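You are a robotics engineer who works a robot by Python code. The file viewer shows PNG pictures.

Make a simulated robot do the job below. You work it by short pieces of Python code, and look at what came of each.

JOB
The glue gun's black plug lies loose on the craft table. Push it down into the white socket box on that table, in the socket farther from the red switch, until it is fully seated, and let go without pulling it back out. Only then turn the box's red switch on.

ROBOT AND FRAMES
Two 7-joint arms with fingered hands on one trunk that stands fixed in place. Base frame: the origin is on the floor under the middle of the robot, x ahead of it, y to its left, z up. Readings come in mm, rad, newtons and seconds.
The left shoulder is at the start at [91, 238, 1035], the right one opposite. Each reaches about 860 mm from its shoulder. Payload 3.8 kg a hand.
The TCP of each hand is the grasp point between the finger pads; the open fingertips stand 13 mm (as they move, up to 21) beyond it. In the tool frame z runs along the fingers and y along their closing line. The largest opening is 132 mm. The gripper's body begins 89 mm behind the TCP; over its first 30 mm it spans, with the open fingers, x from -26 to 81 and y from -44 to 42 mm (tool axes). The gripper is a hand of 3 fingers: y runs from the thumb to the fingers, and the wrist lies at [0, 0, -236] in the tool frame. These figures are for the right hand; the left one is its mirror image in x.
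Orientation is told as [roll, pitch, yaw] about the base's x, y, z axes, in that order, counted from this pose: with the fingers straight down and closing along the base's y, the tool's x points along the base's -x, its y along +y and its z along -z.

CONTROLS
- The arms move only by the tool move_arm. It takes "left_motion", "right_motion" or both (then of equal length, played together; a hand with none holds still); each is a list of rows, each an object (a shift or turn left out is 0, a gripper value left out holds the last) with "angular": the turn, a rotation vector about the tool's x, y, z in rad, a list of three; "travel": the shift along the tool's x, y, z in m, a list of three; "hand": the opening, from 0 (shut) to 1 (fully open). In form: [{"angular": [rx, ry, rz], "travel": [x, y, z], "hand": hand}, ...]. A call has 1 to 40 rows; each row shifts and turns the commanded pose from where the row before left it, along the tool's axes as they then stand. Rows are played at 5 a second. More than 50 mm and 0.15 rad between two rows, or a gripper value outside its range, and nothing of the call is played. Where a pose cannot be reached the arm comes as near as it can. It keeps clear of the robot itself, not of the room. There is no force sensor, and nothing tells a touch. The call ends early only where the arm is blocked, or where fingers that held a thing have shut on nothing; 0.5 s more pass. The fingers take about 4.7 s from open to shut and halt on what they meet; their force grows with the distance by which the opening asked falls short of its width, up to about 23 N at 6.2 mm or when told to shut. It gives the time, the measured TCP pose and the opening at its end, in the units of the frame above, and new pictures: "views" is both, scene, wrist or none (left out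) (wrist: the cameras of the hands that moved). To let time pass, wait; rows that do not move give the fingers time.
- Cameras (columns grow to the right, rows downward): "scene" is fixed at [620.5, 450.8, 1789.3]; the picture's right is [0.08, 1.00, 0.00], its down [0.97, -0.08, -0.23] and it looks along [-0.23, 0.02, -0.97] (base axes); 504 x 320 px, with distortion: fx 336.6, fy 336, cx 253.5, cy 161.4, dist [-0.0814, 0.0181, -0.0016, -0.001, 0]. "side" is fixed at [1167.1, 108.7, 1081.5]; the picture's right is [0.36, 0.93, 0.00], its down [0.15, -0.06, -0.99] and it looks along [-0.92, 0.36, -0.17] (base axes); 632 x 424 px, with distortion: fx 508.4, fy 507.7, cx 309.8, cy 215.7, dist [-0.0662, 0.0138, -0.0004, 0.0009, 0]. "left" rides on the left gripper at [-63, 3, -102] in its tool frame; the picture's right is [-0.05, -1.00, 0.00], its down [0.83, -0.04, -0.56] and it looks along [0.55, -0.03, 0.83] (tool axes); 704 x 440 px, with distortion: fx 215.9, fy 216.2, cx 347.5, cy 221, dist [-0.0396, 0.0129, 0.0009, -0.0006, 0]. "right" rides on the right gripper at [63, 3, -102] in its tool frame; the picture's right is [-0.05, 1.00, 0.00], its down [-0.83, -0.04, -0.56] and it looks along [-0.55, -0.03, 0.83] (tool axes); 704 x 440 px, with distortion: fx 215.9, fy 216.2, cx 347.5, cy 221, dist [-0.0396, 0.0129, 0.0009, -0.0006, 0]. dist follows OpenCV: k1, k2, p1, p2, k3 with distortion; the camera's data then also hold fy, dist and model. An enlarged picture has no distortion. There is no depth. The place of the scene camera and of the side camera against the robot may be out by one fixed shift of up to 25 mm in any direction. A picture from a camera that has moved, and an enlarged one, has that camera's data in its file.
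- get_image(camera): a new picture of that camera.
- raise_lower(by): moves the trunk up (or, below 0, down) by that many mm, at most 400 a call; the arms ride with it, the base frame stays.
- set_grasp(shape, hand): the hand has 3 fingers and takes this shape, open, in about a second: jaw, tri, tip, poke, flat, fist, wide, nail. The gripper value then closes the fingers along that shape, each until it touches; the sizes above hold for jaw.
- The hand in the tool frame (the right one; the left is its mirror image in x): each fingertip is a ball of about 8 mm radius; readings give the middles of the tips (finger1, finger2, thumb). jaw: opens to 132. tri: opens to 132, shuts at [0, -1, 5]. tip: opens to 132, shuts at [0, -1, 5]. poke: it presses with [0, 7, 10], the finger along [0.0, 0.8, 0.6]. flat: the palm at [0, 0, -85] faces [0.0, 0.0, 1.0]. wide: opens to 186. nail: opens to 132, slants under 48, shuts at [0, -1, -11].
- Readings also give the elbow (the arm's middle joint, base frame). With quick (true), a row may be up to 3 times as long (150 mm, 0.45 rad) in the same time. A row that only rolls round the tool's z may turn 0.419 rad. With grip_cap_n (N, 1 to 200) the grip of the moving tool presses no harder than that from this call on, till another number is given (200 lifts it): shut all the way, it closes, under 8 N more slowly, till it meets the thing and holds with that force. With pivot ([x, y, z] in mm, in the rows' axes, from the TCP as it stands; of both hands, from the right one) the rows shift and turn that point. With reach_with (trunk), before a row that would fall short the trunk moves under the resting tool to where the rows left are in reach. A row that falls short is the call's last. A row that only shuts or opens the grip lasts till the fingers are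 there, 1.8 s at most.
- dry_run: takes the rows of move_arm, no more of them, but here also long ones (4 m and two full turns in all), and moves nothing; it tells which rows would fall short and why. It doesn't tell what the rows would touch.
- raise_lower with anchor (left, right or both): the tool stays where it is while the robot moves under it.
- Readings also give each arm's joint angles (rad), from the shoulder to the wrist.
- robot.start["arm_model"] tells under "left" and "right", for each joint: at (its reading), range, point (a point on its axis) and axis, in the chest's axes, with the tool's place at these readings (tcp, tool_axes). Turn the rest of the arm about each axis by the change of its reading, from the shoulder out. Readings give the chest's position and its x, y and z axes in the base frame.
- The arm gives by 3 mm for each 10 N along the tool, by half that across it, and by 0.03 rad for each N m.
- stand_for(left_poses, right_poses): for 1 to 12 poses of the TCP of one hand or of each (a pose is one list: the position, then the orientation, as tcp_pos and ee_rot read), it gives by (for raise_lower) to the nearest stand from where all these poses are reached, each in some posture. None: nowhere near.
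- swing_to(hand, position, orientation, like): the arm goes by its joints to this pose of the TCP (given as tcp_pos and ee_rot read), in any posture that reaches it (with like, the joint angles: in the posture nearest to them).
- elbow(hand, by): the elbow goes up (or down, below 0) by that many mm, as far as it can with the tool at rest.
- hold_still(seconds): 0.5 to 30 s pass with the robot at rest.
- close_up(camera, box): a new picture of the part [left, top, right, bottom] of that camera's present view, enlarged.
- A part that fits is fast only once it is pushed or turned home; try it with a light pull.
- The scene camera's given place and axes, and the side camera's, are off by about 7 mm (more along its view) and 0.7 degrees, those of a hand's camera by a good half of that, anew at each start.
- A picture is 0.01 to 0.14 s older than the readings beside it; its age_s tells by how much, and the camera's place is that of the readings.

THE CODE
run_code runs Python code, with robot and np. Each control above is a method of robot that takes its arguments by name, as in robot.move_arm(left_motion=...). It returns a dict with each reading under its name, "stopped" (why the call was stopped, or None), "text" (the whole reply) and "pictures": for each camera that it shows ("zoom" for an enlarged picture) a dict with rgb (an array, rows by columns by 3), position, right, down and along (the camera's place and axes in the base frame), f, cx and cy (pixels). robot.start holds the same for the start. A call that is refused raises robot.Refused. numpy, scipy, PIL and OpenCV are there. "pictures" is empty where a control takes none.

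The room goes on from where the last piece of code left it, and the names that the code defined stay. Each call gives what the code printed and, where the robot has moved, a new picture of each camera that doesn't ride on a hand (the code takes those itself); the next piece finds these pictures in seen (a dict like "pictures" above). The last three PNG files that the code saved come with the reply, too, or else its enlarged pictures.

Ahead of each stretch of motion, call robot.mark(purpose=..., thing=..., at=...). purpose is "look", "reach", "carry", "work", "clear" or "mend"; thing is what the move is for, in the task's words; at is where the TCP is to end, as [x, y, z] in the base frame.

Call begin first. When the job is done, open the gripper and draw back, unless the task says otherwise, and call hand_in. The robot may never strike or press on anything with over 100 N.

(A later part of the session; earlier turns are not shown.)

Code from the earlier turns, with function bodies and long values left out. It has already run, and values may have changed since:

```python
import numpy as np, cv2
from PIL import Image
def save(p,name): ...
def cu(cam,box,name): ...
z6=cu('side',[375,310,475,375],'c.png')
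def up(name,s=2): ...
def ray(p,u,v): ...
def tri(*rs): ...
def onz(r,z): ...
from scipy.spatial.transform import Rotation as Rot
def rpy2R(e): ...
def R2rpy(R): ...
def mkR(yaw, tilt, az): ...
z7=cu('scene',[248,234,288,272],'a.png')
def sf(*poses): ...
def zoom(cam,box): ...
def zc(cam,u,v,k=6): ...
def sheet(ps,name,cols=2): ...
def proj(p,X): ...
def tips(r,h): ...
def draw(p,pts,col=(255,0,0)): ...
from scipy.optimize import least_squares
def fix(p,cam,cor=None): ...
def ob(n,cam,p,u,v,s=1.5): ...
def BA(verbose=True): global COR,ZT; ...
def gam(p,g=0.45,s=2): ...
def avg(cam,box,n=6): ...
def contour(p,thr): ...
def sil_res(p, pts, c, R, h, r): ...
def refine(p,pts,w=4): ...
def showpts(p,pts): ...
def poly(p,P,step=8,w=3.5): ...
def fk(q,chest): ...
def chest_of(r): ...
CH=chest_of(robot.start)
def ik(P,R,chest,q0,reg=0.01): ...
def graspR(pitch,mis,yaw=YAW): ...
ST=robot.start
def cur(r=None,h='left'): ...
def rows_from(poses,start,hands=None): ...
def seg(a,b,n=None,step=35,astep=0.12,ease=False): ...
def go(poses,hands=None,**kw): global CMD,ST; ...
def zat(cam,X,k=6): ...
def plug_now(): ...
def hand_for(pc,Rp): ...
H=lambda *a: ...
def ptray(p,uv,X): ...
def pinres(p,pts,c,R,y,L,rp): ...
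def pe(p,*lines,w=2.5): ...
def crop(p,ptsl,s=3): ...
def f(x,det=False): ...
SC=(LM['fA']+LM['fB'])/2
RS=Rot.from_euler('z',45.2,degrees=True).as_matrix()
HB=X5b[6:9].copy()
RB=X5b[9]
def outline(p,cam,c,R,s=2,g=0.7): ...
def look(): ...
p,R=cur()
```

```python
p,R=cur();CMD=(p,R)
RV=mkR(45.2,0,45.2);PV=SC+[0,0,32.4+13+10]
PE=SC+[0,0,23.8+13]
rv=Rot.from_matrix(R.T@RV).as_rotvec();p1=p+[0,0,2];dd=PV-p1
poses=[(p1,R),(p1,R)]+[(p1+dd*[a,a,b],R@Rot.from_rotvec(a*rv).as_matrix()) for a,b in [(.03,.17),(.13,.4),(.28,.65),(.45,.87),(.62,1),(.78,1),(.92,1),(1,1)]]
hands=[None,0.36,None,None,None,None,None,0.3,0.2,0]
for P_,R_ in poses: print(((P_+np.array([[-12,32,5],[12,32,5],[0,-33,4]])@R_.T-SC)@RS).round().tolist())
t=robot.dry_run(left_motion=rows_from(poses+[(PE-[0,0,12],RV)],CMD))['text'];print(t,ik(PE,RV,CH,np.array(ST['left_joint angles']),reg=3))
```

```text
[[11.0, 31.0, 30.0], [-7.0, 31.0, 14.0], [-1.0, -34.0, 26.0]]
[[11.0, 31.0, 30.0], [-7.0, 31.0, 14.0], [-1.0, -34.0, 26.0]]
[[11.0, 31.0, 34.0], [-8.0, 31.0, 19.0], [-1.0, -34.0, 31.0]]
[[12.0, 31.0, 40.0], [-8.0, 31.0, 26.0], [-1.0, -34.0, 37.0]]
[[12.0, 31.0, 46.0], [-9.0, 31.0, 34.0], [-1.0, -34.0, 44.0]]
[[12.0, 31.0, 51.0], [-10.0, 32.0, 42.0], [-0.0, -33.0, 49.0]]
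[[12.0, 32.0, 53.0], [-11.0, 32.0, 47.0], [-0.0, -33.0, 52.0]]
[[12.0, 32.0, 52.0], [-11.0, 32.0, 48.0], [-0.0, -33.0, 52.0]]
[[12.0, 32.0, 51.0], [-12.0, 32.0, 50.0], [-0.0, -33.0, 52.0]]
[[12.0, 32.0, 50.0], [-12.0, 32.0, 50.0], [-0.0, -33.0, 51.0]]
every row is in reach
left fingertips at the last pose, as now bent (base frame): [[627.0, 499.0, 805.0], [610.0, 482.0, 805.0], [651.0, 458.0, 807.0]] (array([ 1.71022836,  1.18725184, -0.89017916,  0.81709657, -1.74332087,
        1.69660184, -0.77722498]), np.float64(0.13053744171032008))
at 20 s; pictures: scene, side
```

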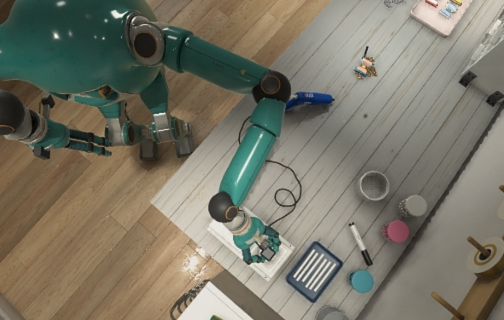

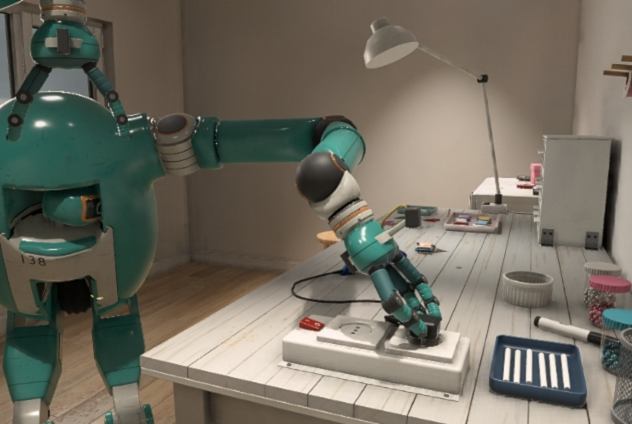

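```python
PV=SC+[0,0,32.4+13+12];dd=PV-p1
poses=[(p1,R),(p1,R)]+[(p1+dd*[a,a,b],R@Rot.from_rotvec(a*rv).as_matrix()) for a,b in [(.03,.17),(.13,.4),(.28,.65),(.45,.87),(.62,1),(.78,1),(.92,1),(1,1),(1,1)]]
hands=[None,0.36,None,None,None,None,None,0.25,0.1,0,0]
robot.mark(purpose='reach',thing="glue gun's black plug (its top, to press it home)",at=[float(x) for x in PV])
r=go(poses,hands);S11=ST
PZ=20.5
def plug_now(): return SC+[0,0,PZ],RS
L11=look();print((tips(ST,'left')-SC)@RS)
```

```text
stopped None tcp [634.1 473.8 842.7] err [-2.  -1.  -8.3] [ 0.08  0.32 -0.28] w 11.5 [[-12.1, 11.6, 4.7], [11.7, 12.5, 4.7], [0.6, -14.8, 3.9]] q [1.773, 1.216, -1.007, 0.82, -1.66, 1.686, -0.777] chest [48.5, -0.7, 1041.5] t 23.1
plug rel socket [ 0.   0.  20.5] [0. 0. 0.]
[[ 10.03671907  12.31398813  44.47094131]
 [-13.75847605  13.33031904  44.54684117]
 [ -2.7901504  -14.02728861  45.1770288 ]]
at 23 s; pictures: scene, side, a.png, b.png, c.png
```

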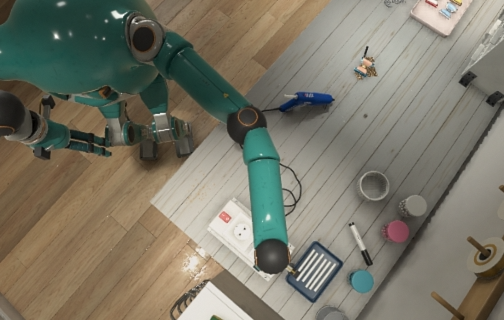

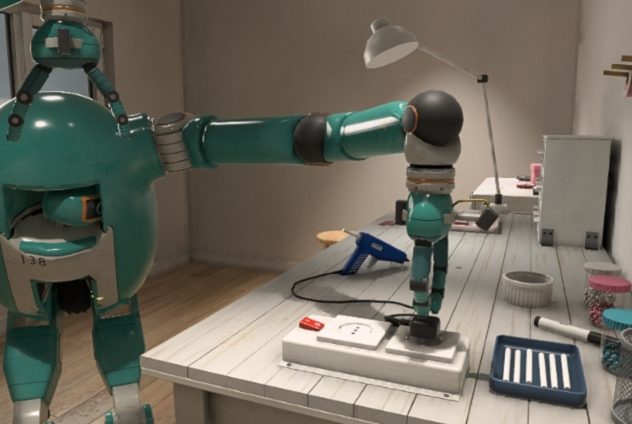

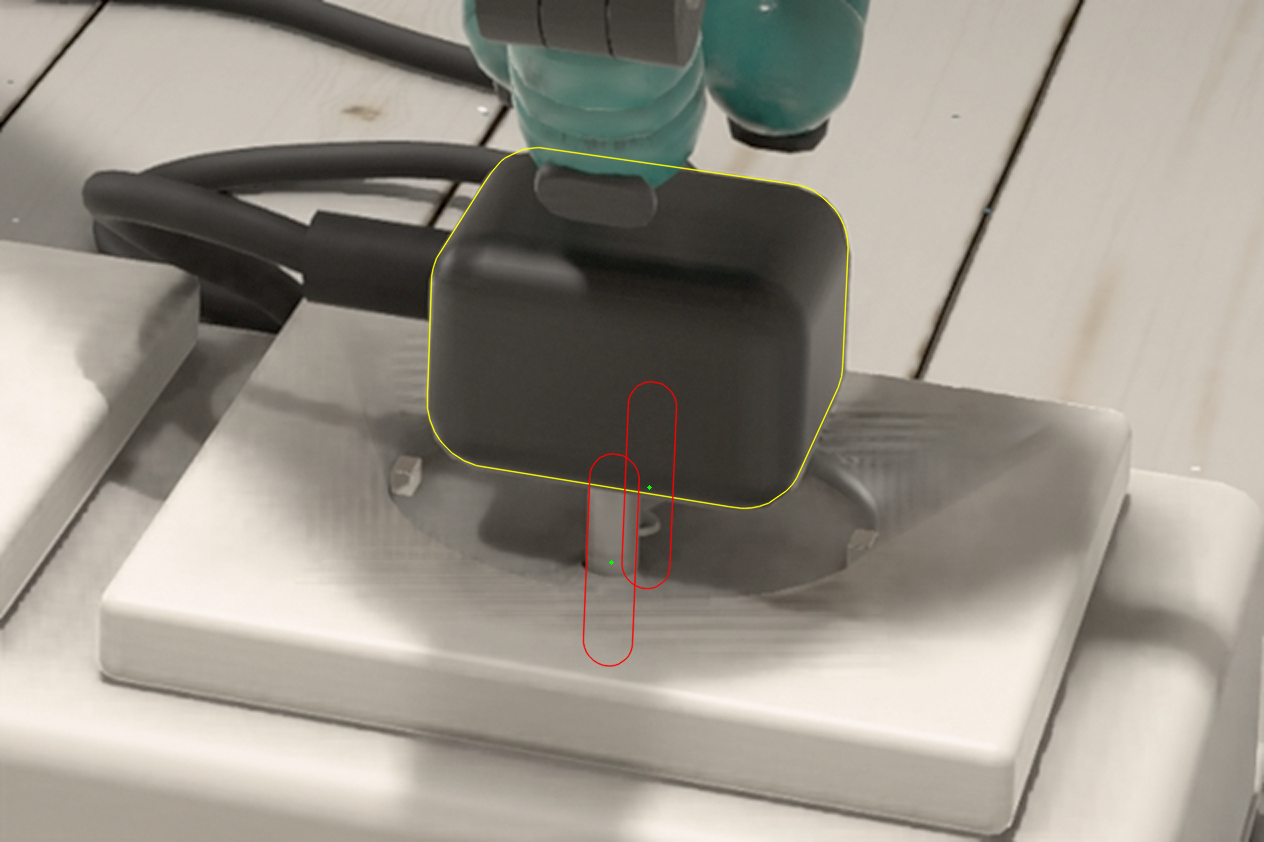

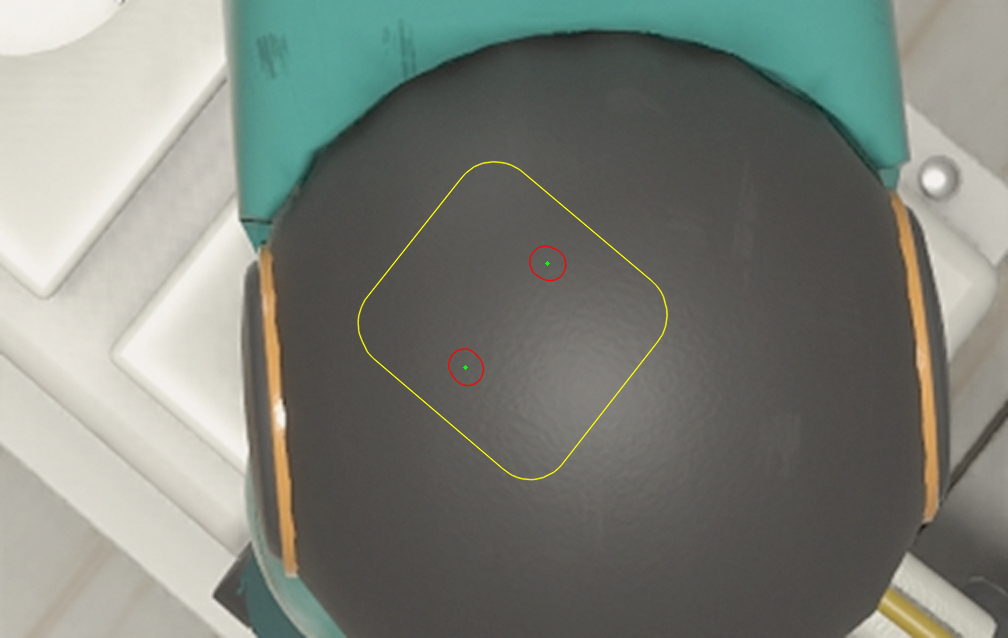

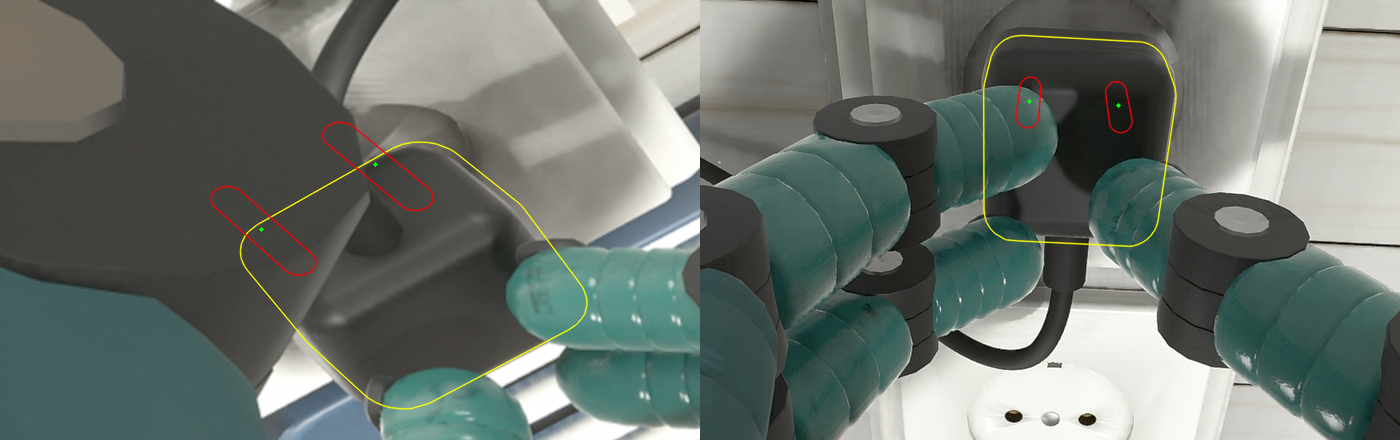

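```python
p,R=cur();CMD=(p,R)
robot.mark(purpose='work',thing="glue gun's black plug",at=[float(x) for x in SC+[0,0,23.8+15]])
q=np.array([SC[0],SC[1],p[2]])
r=go([(q-[0,0,z],RV) for z in (0,0.5,3,6,9,12,15,18)],hands=[0]*8);S12=ST
PZ=11.9
def look2():
    c,R=plug_now()
    ps={'side':zat('side',c+[0,0,8],7),'left':zc('left',347,205,3.5)}
    Image.fromarray(outline(ps['side'],'side',c,R)).save('a.png')
    Image.fromarray(outline(ps['left'],'left',c,R,1)).save('b.png')
    return ps
L12=look2();print((tips(ST,'left')-SC)@RS)
```

```text
stopped None tcp [635.2 475.7 835.5] err [-0.9  0.9 10.8] [-0.57 -0.25  0.29] w 0.0 [[-12.1, -0.2, 3.3], [11.2, 0.1, 3.5], [0.2, -2.1, 1.0]] q [1.763, 1.203, -1.005, 0.789, -1.656, 1.665, -0.791] chest [46.7, -1.0, 1041.7] t 25.2
[[ 12.10504636   1.13692614  38.60295334]
 [-11.19679789   1.31581416  38.49316476]
 [ -0.17582603  -0.80277403  40.97101934]]
at 25 s; pictures: scene, side, a.png, b.png
```

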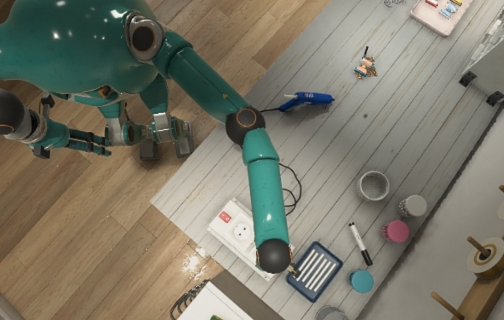

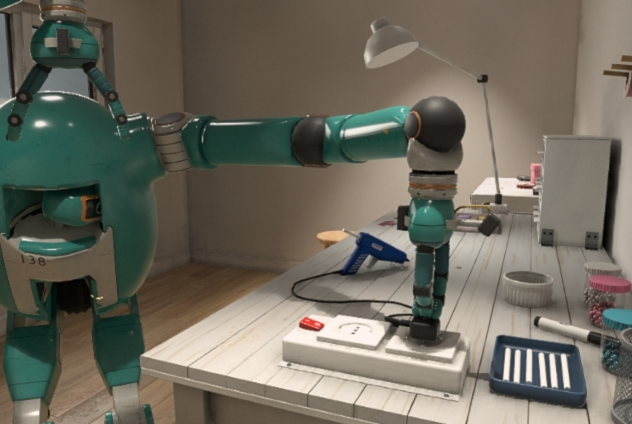

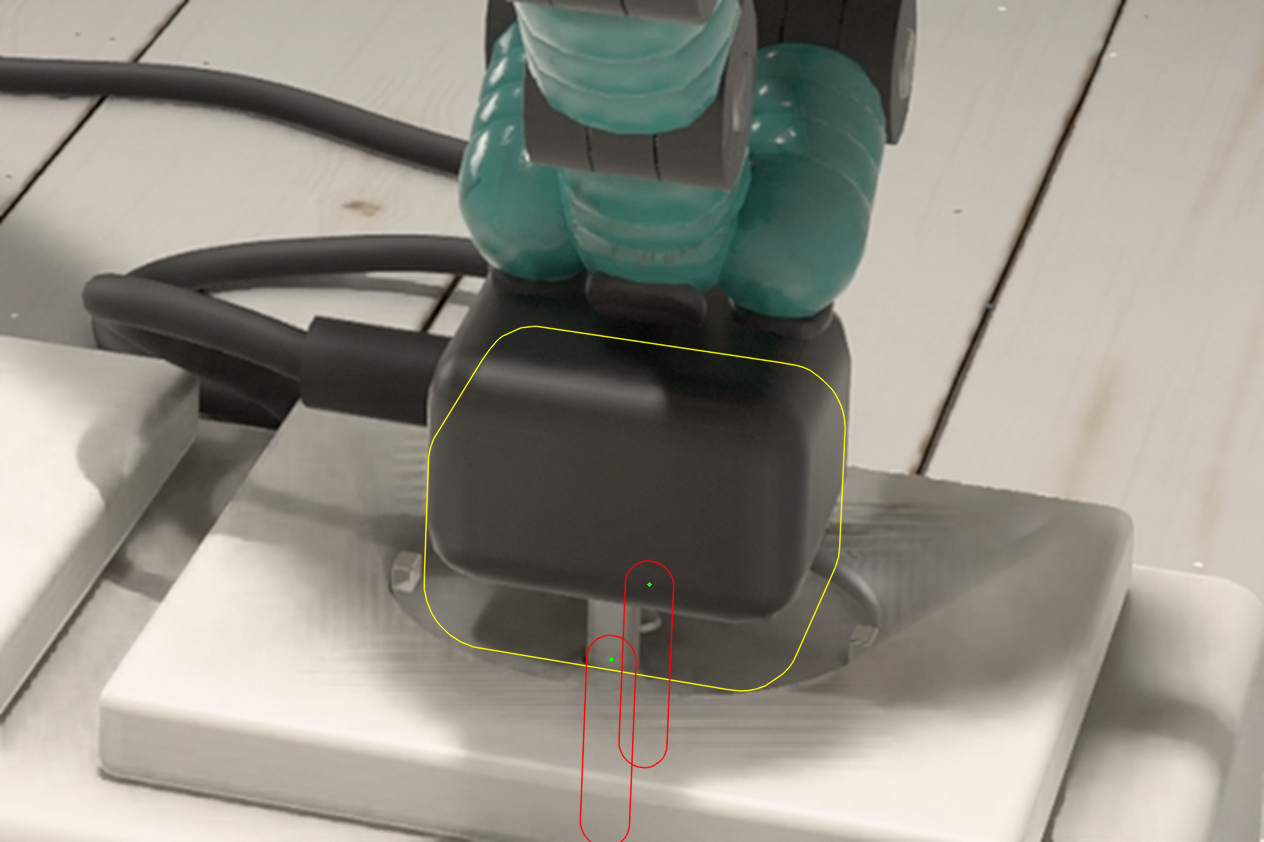

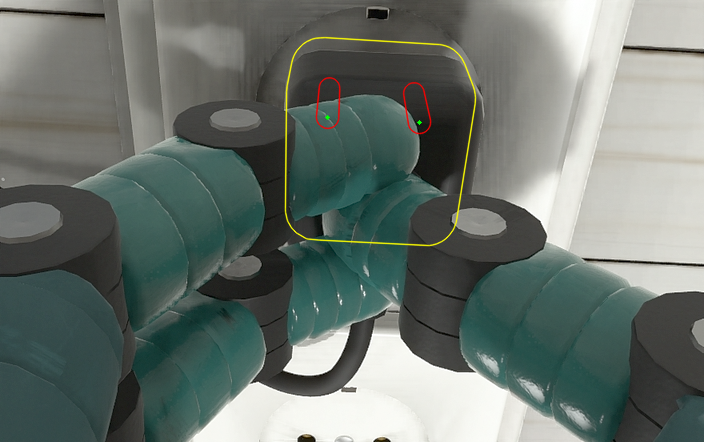

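```python
q=CMD[0].copy()
r=go([(q-[0,0,z],RV) for z in (2,4,6)]);S13=ST
L13=look2();print((tips(ST,'left')-SC)@RS)
```

```text
stopped None tcp [635.3 476.1 831.4] err [-0.8  1.3 12.7] [-0.52 -0.29  0.29] w 0.0 [[-12.1, -0.2, 3.3], [11.2, 0.1, 3.5], [0.2, -2.1, 1.0]] q [1.752, 1.204, -1.004, 0.796, -1.656, 1.656, -0.784] chest [46.7, -0.8, 1041.6] t 26.1
[[ 12.4626782    1.34783983  34.51504172]
 [-10.83904462   1.52672846  34.38195258]
 [  0.17944392  -0.59187242  36.87081591]]
at 26 s; pictures: scene, side, a.png, b.png
```

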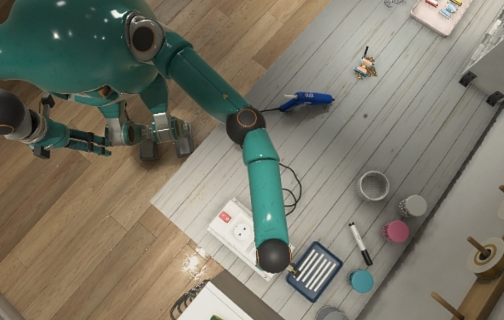

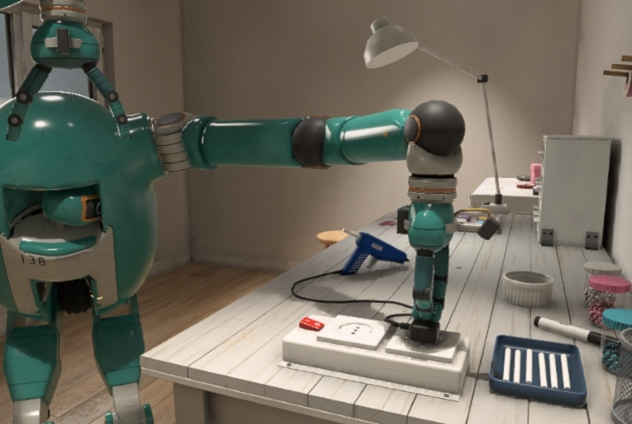

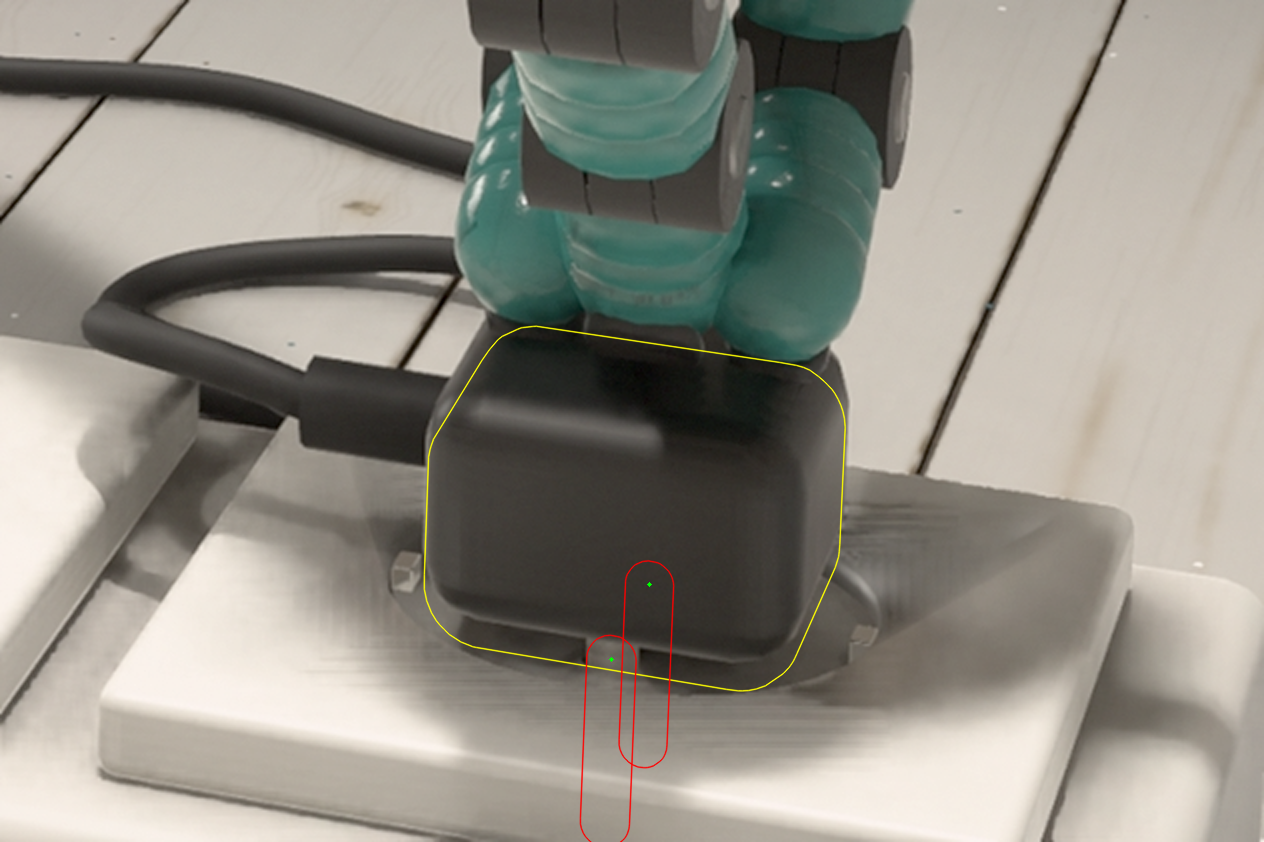

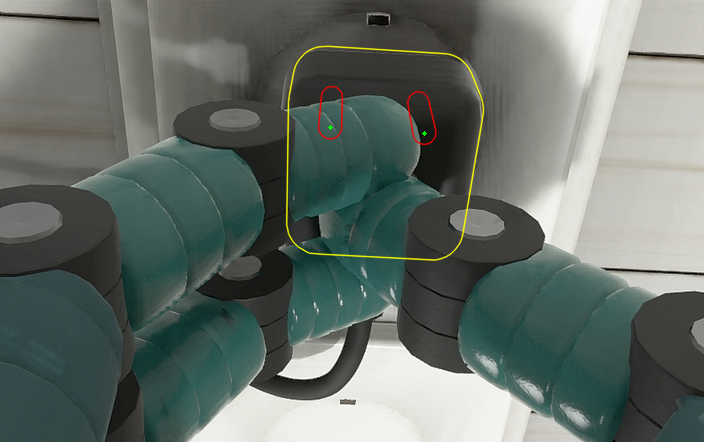

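```python
q=CMD[0].copy()
r=go([(q-[0,0,z],RV) for z in (2.5,5,7)]);S14=ST
L14=look2();print((tips(ST,'left')-SC)@RS)
```

```text
stopped None tcp [634.8 477.4 829.8] err [-1.3  2.6 18.1] [-0.48 -0.49  0.35] w 0.0 [[-12.1, -0.2, 3.3], [11.2, 0.1, 3.5], [0.2, -2.1, 1.0]] q [1.749, 1.203, -1.004, 0.791, -1.656, 1.651, -0.789] chest [45.7, -0.1, 1041.5] t 27.0
[[ 13.04295625   2.62420655  32.9517994 ]
 [-10.2584272    2.77938989  32.74821389]
 [  0.7546276    0.67681063  35.27443325]]
at 27 s; pictures: scene, side, a.png, b.png
```

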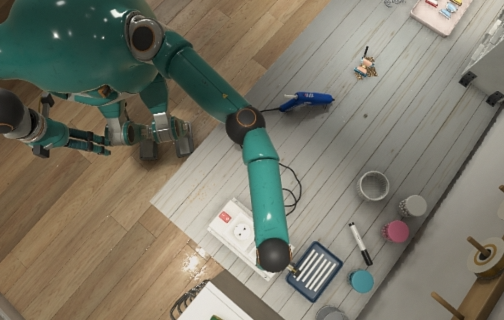

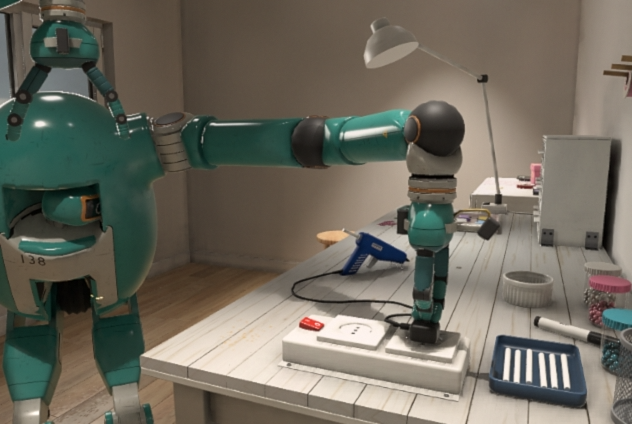

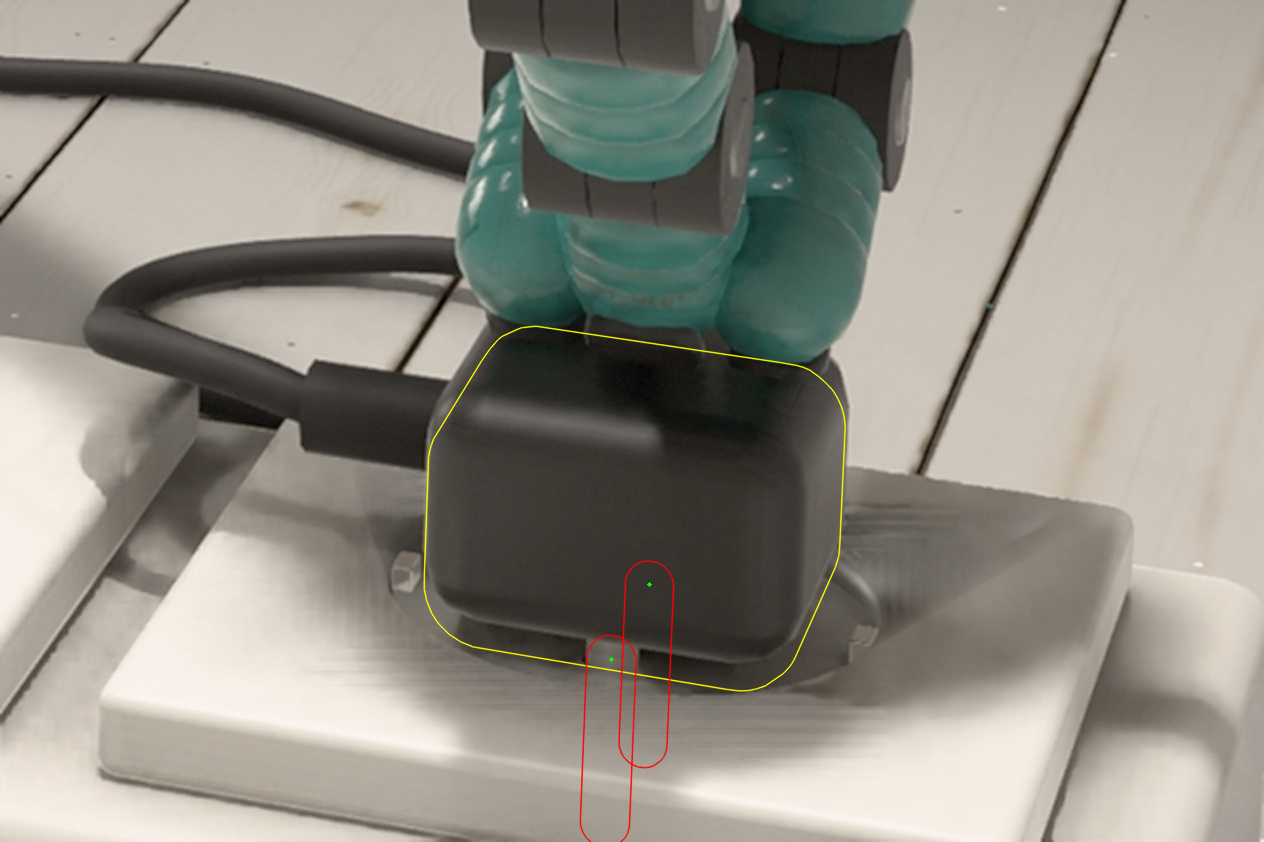

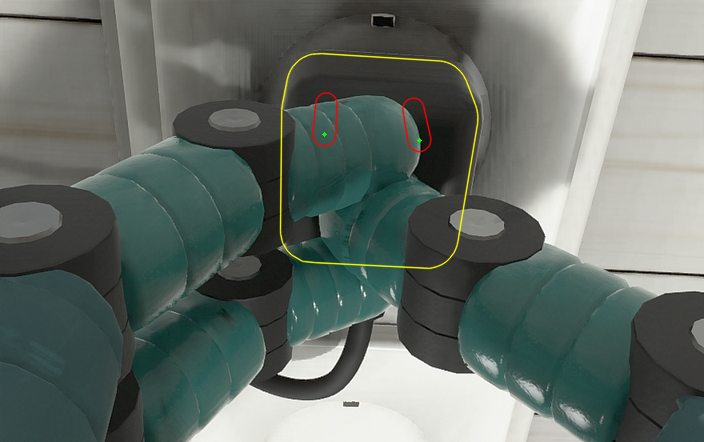

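```python
f7=fix(z7,'scene');f6=fix(z6,'side')
for uv in [(165,349),(833,286),(364,316),(633,316),(498,177),(498,455)]: print(RS.T@(onz(ray(f7,*H(*uv)),796.5)-SC))
def hgt(p,uv,ax,val):
    o,d=ray(p,*H(*uv));o=RS.T@(o-SC);d=RS.T@d;return (o+d*(val-o[ax])/d[ax]).round(2)
a=gam(z6,1.5,2)
for z,col in [(0,(0,255,0)),(3,(255,0,0))]:
    for t in np.linspace(0,6.283,48):
        u,v=(proj(f6,SC+[23.1*np.cos(t),23.1*np.sin(t),z])+.5)*2-.5;cv2.circle(a,(int(round(u)),int(round(v))),1,col,-1)
Image.fromarray(a).save('a.png')
e=poly(z6,H((400,196),(1040,294)),step=40,w=4)
print([hgt(f6,(q+.25)*2,1,39.8) for q in e])
k=np.r_[poly(L14['side'],H((470,618),(580,637)),w=3),poly(L14['side'],H((590,638),(635,646)),w=3,step=4),poly(L14['side'],H((660,650),(735,661)),w=3)]
s=least_squares(lambda z:sil_res(fix(L14['side'],'side'),k,SC+[0,0,z[0]],RS,HB,RB),[15.],loss='soft_l1',f_scale=.2);print('plug bottom',s.x-HB[2])
zz=zat('side',SC+[0,0,5],11);Image.fromarray(gam(zz,0.6,2)).save('b.png')
```

```text
[-41.00131725 -40.97534729   2.94916186]
[41.59172917 40.76123376  2.94916186]
[-17.92891431 -14.82206409   2.94916186]
[18.02509497 14.82180908  2.94916186]
[-14.70264235  18.1180508    2.94916186]
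[ 14.51647568 -17.97589801   2.94916186]
[array([-27.42,  39.8 ,   2.95]), array([-18.42,  39.8 ,   2.98]), array([-9.52, 39.8 ,  2.99]), array([-0.7 , 39.8 ,  2.99]), array([ 8.02, 39.8 ,  3.  ]), array([16.67, 39.8 ,  3.  ]), array([25.22, 39.8 ,  2.98]), array([33.7 , 39.8 ,  2.99])]
plug bottom [2.6443753]
at 27 s; pictures: a.png, b.png
```

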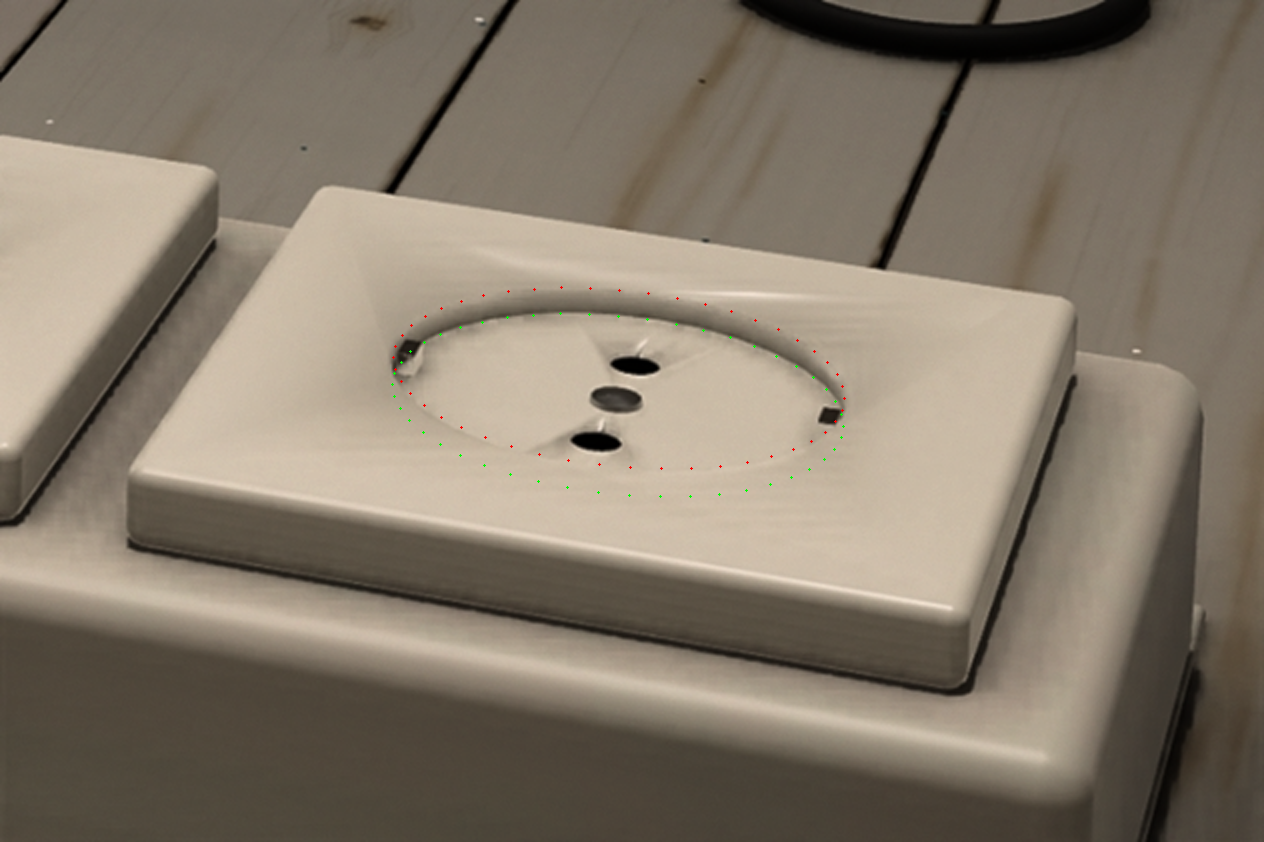

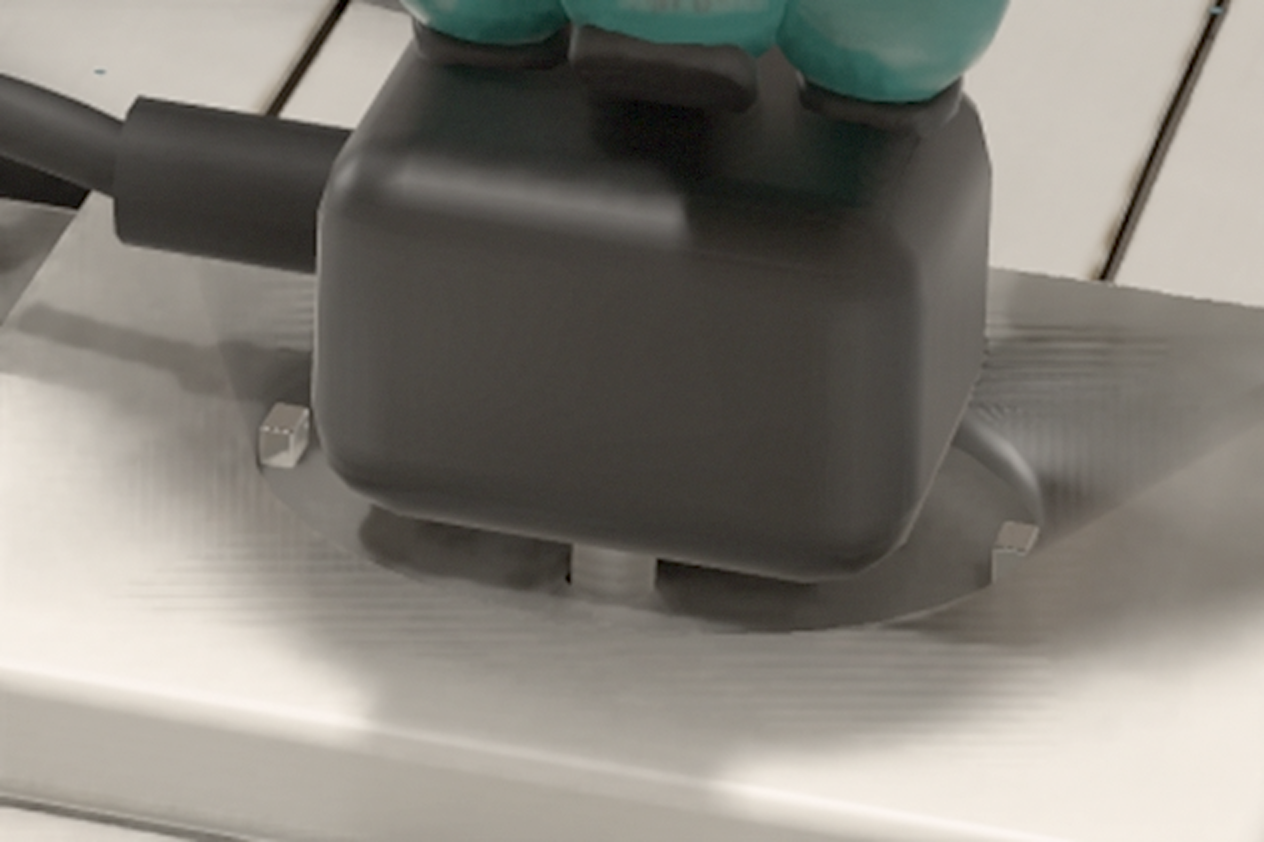

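```python
SW=np.array([516.6,354.0,797.6])
q=CMD[0].copy()
robot.mark(purpose='clear',thing="glue gun's black plug",at=[float(x) for x in q+[0,0,45]])
RW=mkR(45.2,15,-44.8);PW=SW-RW@[0,7,13]+[0,0,50]
rv=Rot.from_matrix(RV.T@RW).as_rotvec()
up_=[(q+[0,0,z],RV) for z in (8,18,30,45)]
q1=q+[0,0,45];dd=PW-q1
over=[(q1+dd*a+[0,0,22*np.sin(np.pi*a**.7)],RV@Rot.from_rotvec(a*rv).as_matrix()) for a in (.06,.2,.4,.6,.8,.93,1)]
print(robot.dry_run(left_motion=rows_from(up_+over,CMD))['text'])
r=go(up_)
robot.mark(purpose='reach',thing="red switch",at=[float(x) for x in PW])
r=go(over)
ST=robot.set_grasp(shape='poke',hand='left');print(ST['text'])
print((tips(ST,'left')-SW)@RS)
PZ=14.6
sp_=zat('side',SC+[0,0,15],8);Image.fromarray(outline(sp_,'side',*plug_now())).save('a.png')
sw1=zat('side',SW+[0,0,50],4);sw2=zc('left',347,200,2);sw3=zat('right',SW+[0,0,30],5)
sheet([draw(fix(p_,c_),list(tips(ST,'left'))+[SW],(0,255,0)) for p_,c_ in[(sw1,'side'),(sw2,'left'),(sw3,'right')]],'b.png')
```

```text
every row is in reach
left fingertips at the last pose, as now bent (base frame): [[529.0, 360.0, 860.0], [512.0, 343.0, 860.0], [522.0, 351.0, 863.0]]
stopped None tcp [636.3 474.2 856.9] err [ 0.2 -0.6  0.2] [-0.57  0.32  0.24] w 0.0 [[-12.1, -0.2, 3.3], [12.7, 0.6, 1.9], [0.2, -2.1, 1.0]] q [1.81, 1.206, -1.009, 0.78, -1.665, 1.712, -0.791] chest [47.7, 0.4, 1039.9] t 28.2
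stopped None tcp [518.1 351.  865.7] err [-0.9 -0.6  3.7] [-0.13 -0.13  0.35] w 0.0 [[-11.7, 3.8, 3.6], [11.7, 1.8, 4.1], [0.2, -5.2, 1.7]] q [1.48, 1.707, -0.866, 1.866, -1.349, 1.311, -0.197] chest [47.6, 0.5, 1039.8] t 30.0
clock: 31.6
left_tcp_pos: [518.2, 351.1, 865.7]
left_ee_rot: [-0.264, 0.003, 0.795]
left_gripper_width: 0.0
left_shape: poke
left_fingertips: [[-11.7, 17.3, -18.0], [11.9, 16.0, -19.5], [0.1, 22.8, -15.7]]
left_joint angles: [1.48, 1.707, -0.866, 1.864, -1.347, 1.311, -0.199]
left_elbow: [207.4, 534.3, 1084.1]
right_tcp_pos: [368.1, 52.8, 1066.8]
right_ee_rot: [-0.001, -0.001, -0.001]
right_gripper_width: 131.7
right_shape: jaw
right_fingertips: [[12.8, 73.6, 5.4], [-12.0, 73.3, 5.5], [-0.7, -74.4, 3.8]]
right_joint angles: [2.377, 0.536, -0.881, 1.635, 1.951, -2.011, 0.215]
right_elbow: [396.3, -209.8, 1164.6]
trunk travel left (down, up): [-342.0, 140.0]
chest position: [47.6, 0.5, 1039.8]
chest axes: [[0.8684, 0.0, -0.4959], [0.0, 1.0, 0.0], [0.4959, 0.0, 0.8684]]
[[ 10.67720999  18.29019963  80.92688089]
 [-12.91160422  17.28248222  82.78493089]
 [ -1.16226191  22.92720884  77.30679101]]
at 32 s; pictures: scene, side, a.png, b.png
```

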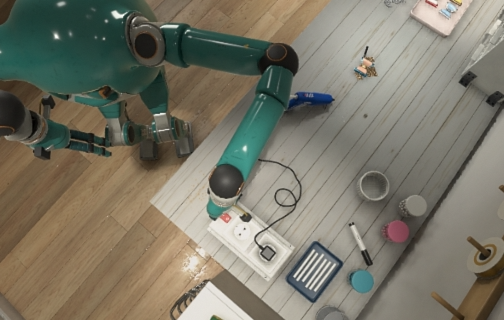

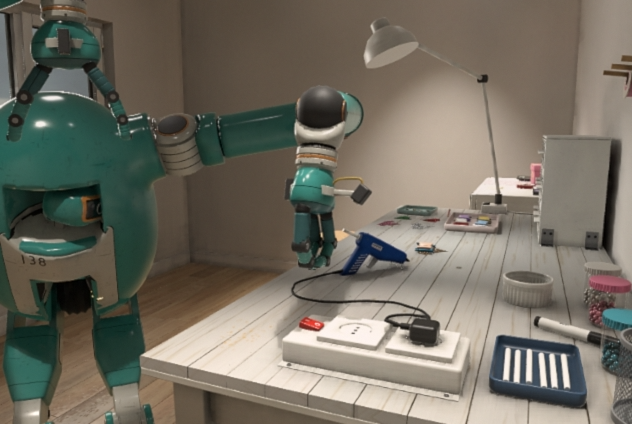

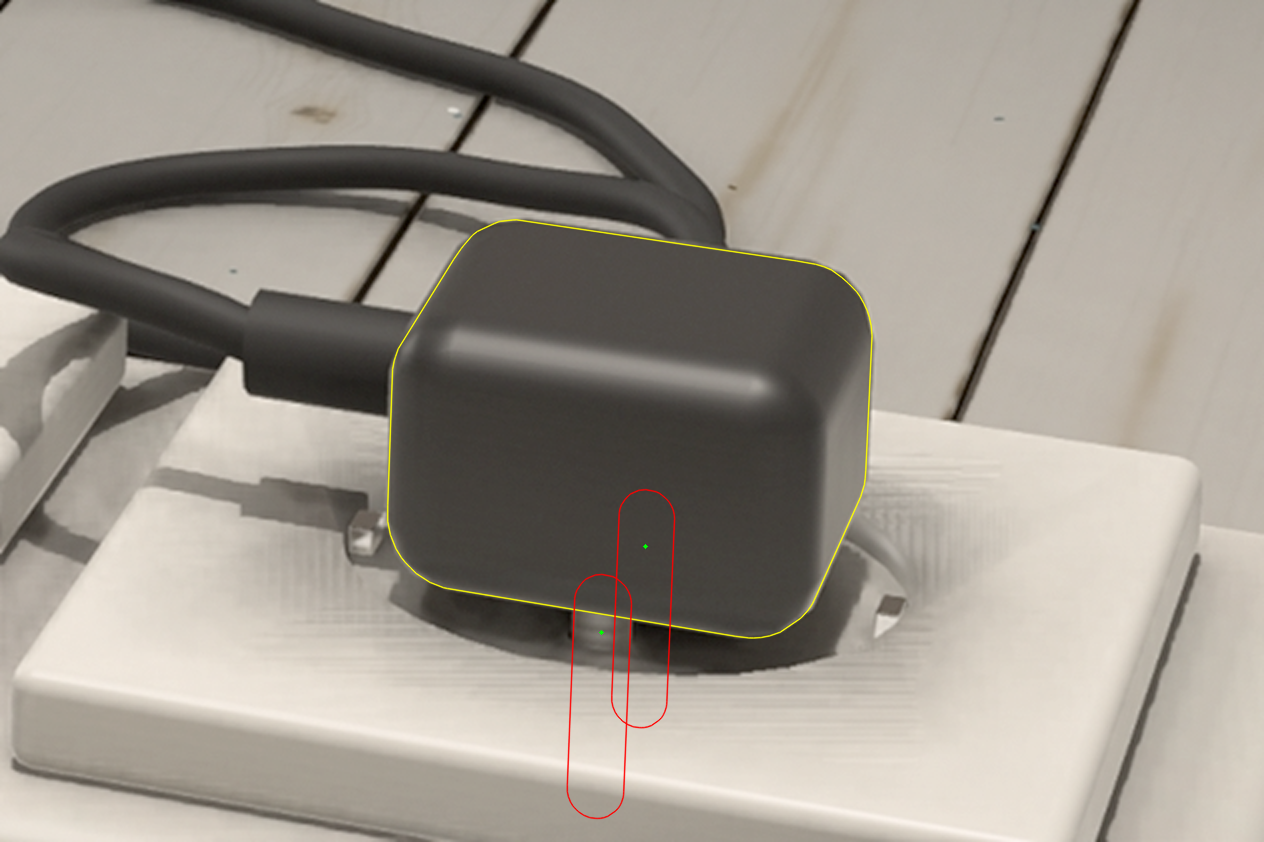

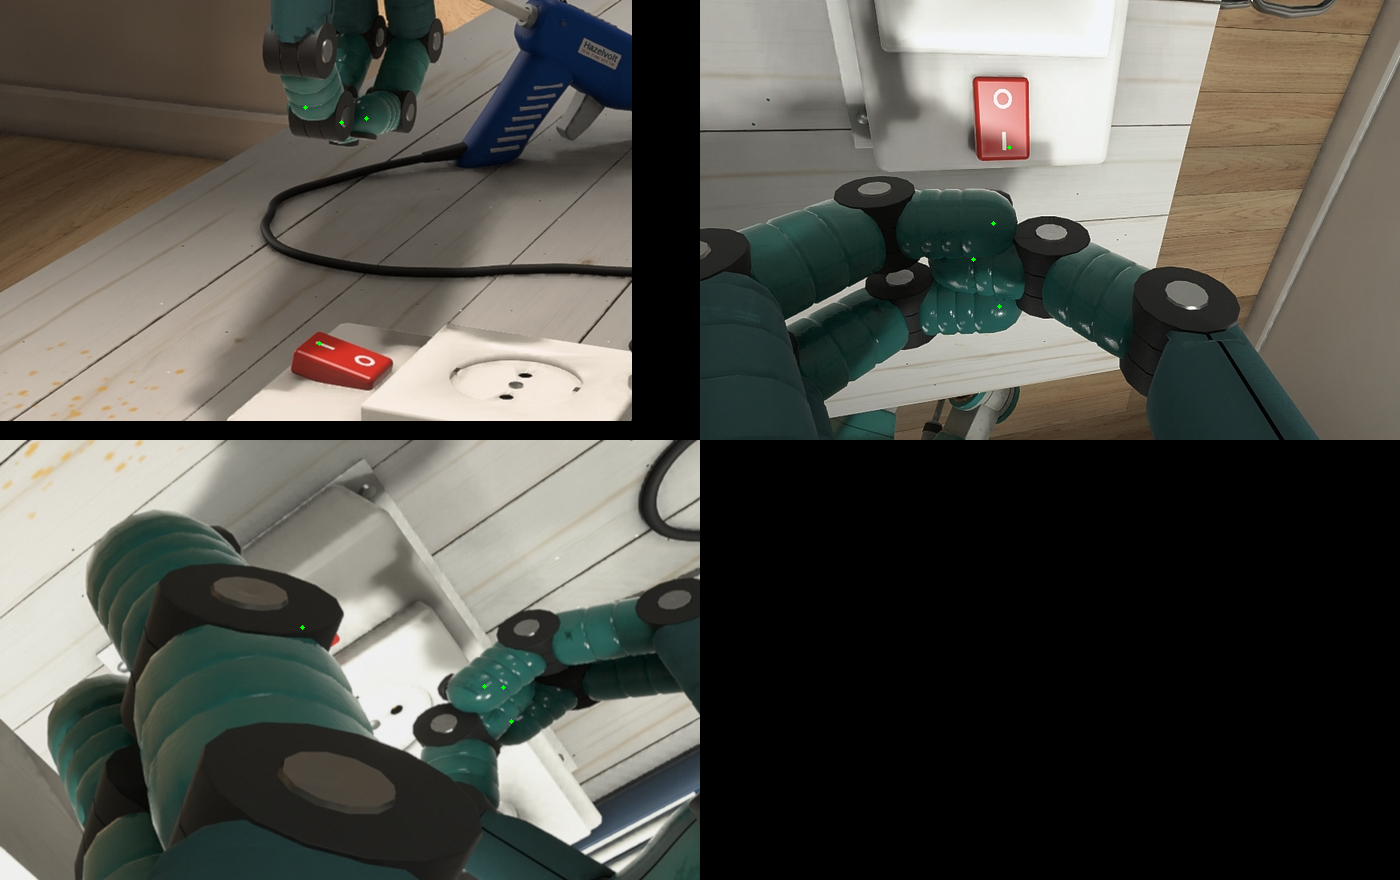

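```python
r=go([CMD],hands=[1.0])
sw1=zat('side',SW+[0,0,50],4);sw2=zc('left',347,200,2);sw3=zat('right',SW+[0,0,30],5)
sheet([draw(fix(p_,c_),list(tips(ST,'left'))+[SW],(0,255,0)) for p_,c_ in[(sw1,'side'),(sw2,'left'),(sw3,'right')]],'b.png')
print((tips(ST,'left')-SW)@RS)
```

```text
stopped None tcp [518.2 351.1 865.6] err [-0.8 -0.5  3.6] [-0.21  0.03  0.35] w 0.0 [[-12.3, 20.0, -20.9], [11.9, 18.0, -20.6], [0.0, 24.2, -20.2]] q [1.48, 1.707, -0.866, 1.864, -1.347, 1.311, -0.199] chest [47.6, 0.5, 1039.8] t 32.3
[[ 11.26292794  21.65703524  82.92004894]
 [-12.92353721  19.50019702  83.2249297 ]
 [ -1.06576333  25.45358943  81.18524412]]
at 32 s; pictures: scene, side, b.png
```

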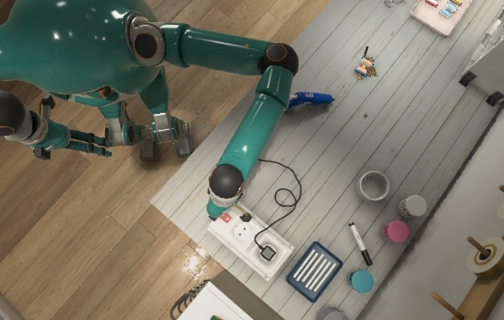

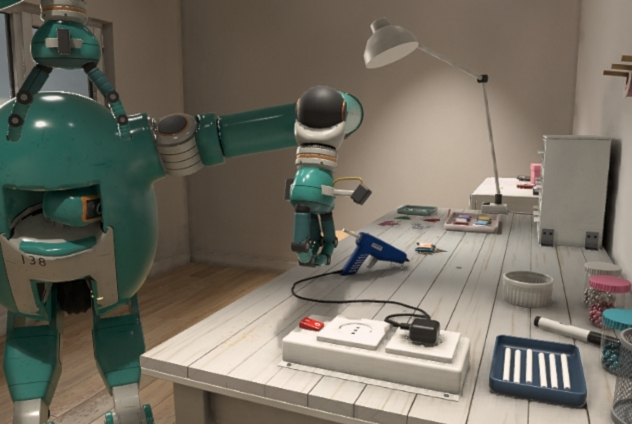

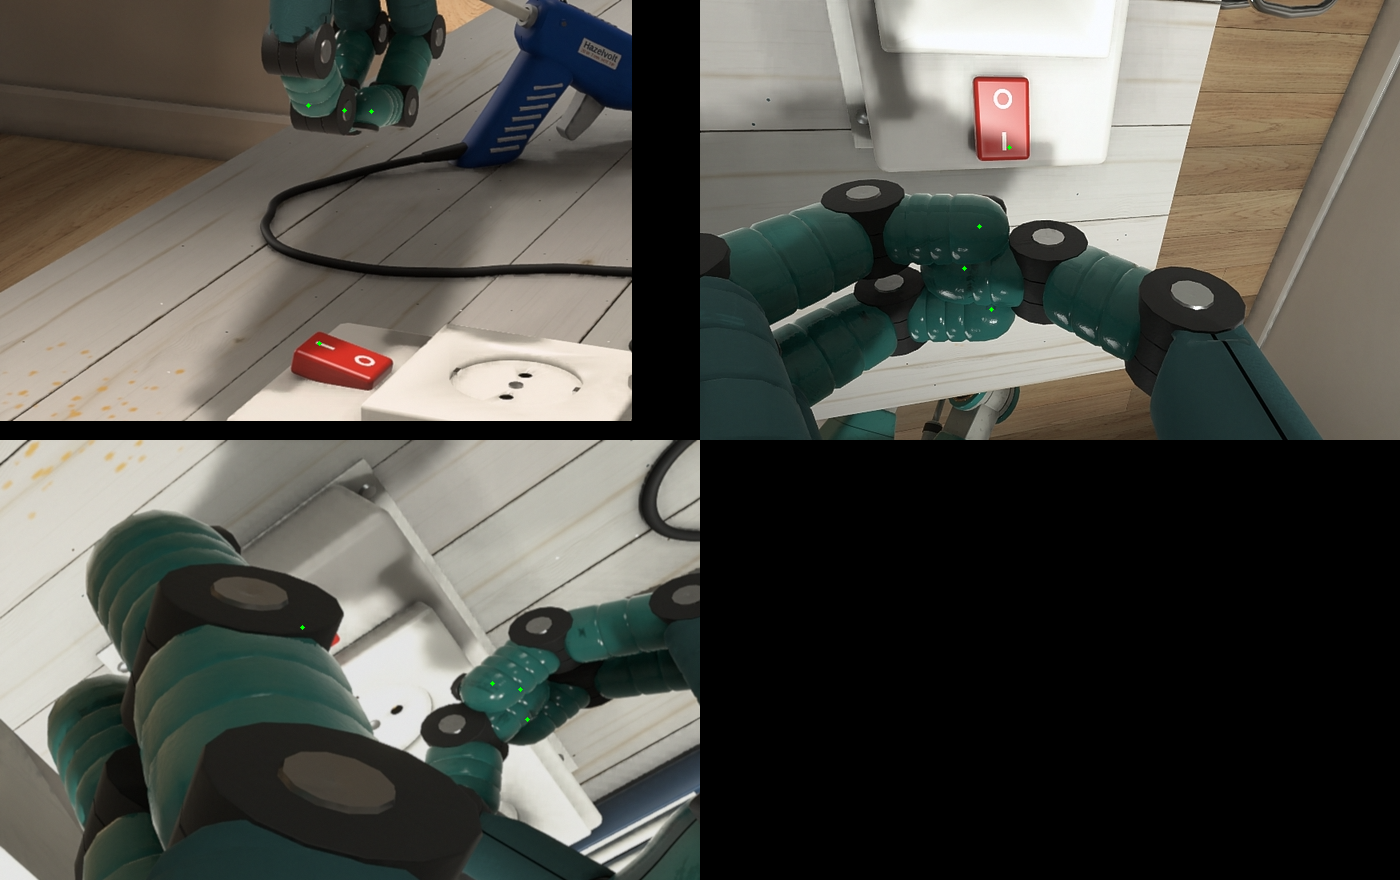

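```python
robot.mark(purpose='mend',thing="red switch (free the thumb for pressing)",at=[float(x) for x in cur()[0]])
ST=robot.set_grasp(shape='jaw',hand='left');print(ST['clock'],ST['left_gripper_width'],ST['left_fingertips'])
if ST['left_gripper_width']>40:
    ST=robot.set_grasp(shape='poke',hand='left');print(ST['clock'],ST['left_gripper_width'],ST['left_fingertips'])
def look3(h=50):
    sw1=zat('side',SW+[0,0,h],4);sw2=zc('left',347,200,2);sw3=zat('right',SW+[0,0,30],5)
    sheet([draw(fix(p_,c_),list(tips(ST,'left'))+[SW],(0,255,0)) for p_,c_ in[(sw1,'side'),(sw2,'left'),(sw3,'right')]],'b.png')
    print((tips(ST,'left')-SW)@RS)
look3()
```

```text
33.2 132.0 [[-11.8, 76.0, 6.4], [12.6, 78.0, 5.7], [-0.1, -75.9, 4.4]]
34.8 0.0 [[-11.7, 17.3, -19.3], [11.4, 16.2, -19.5], [0.0, 24.4, -15.4]]
[[ 10.67890172  18.62944356  82.08183535]
 [-12.41295226  17.478604    82.63124232]
 [ -1.0733462   24.39406268  76.49937754]]
at 35 s; pictures: scene, side, b.png
```

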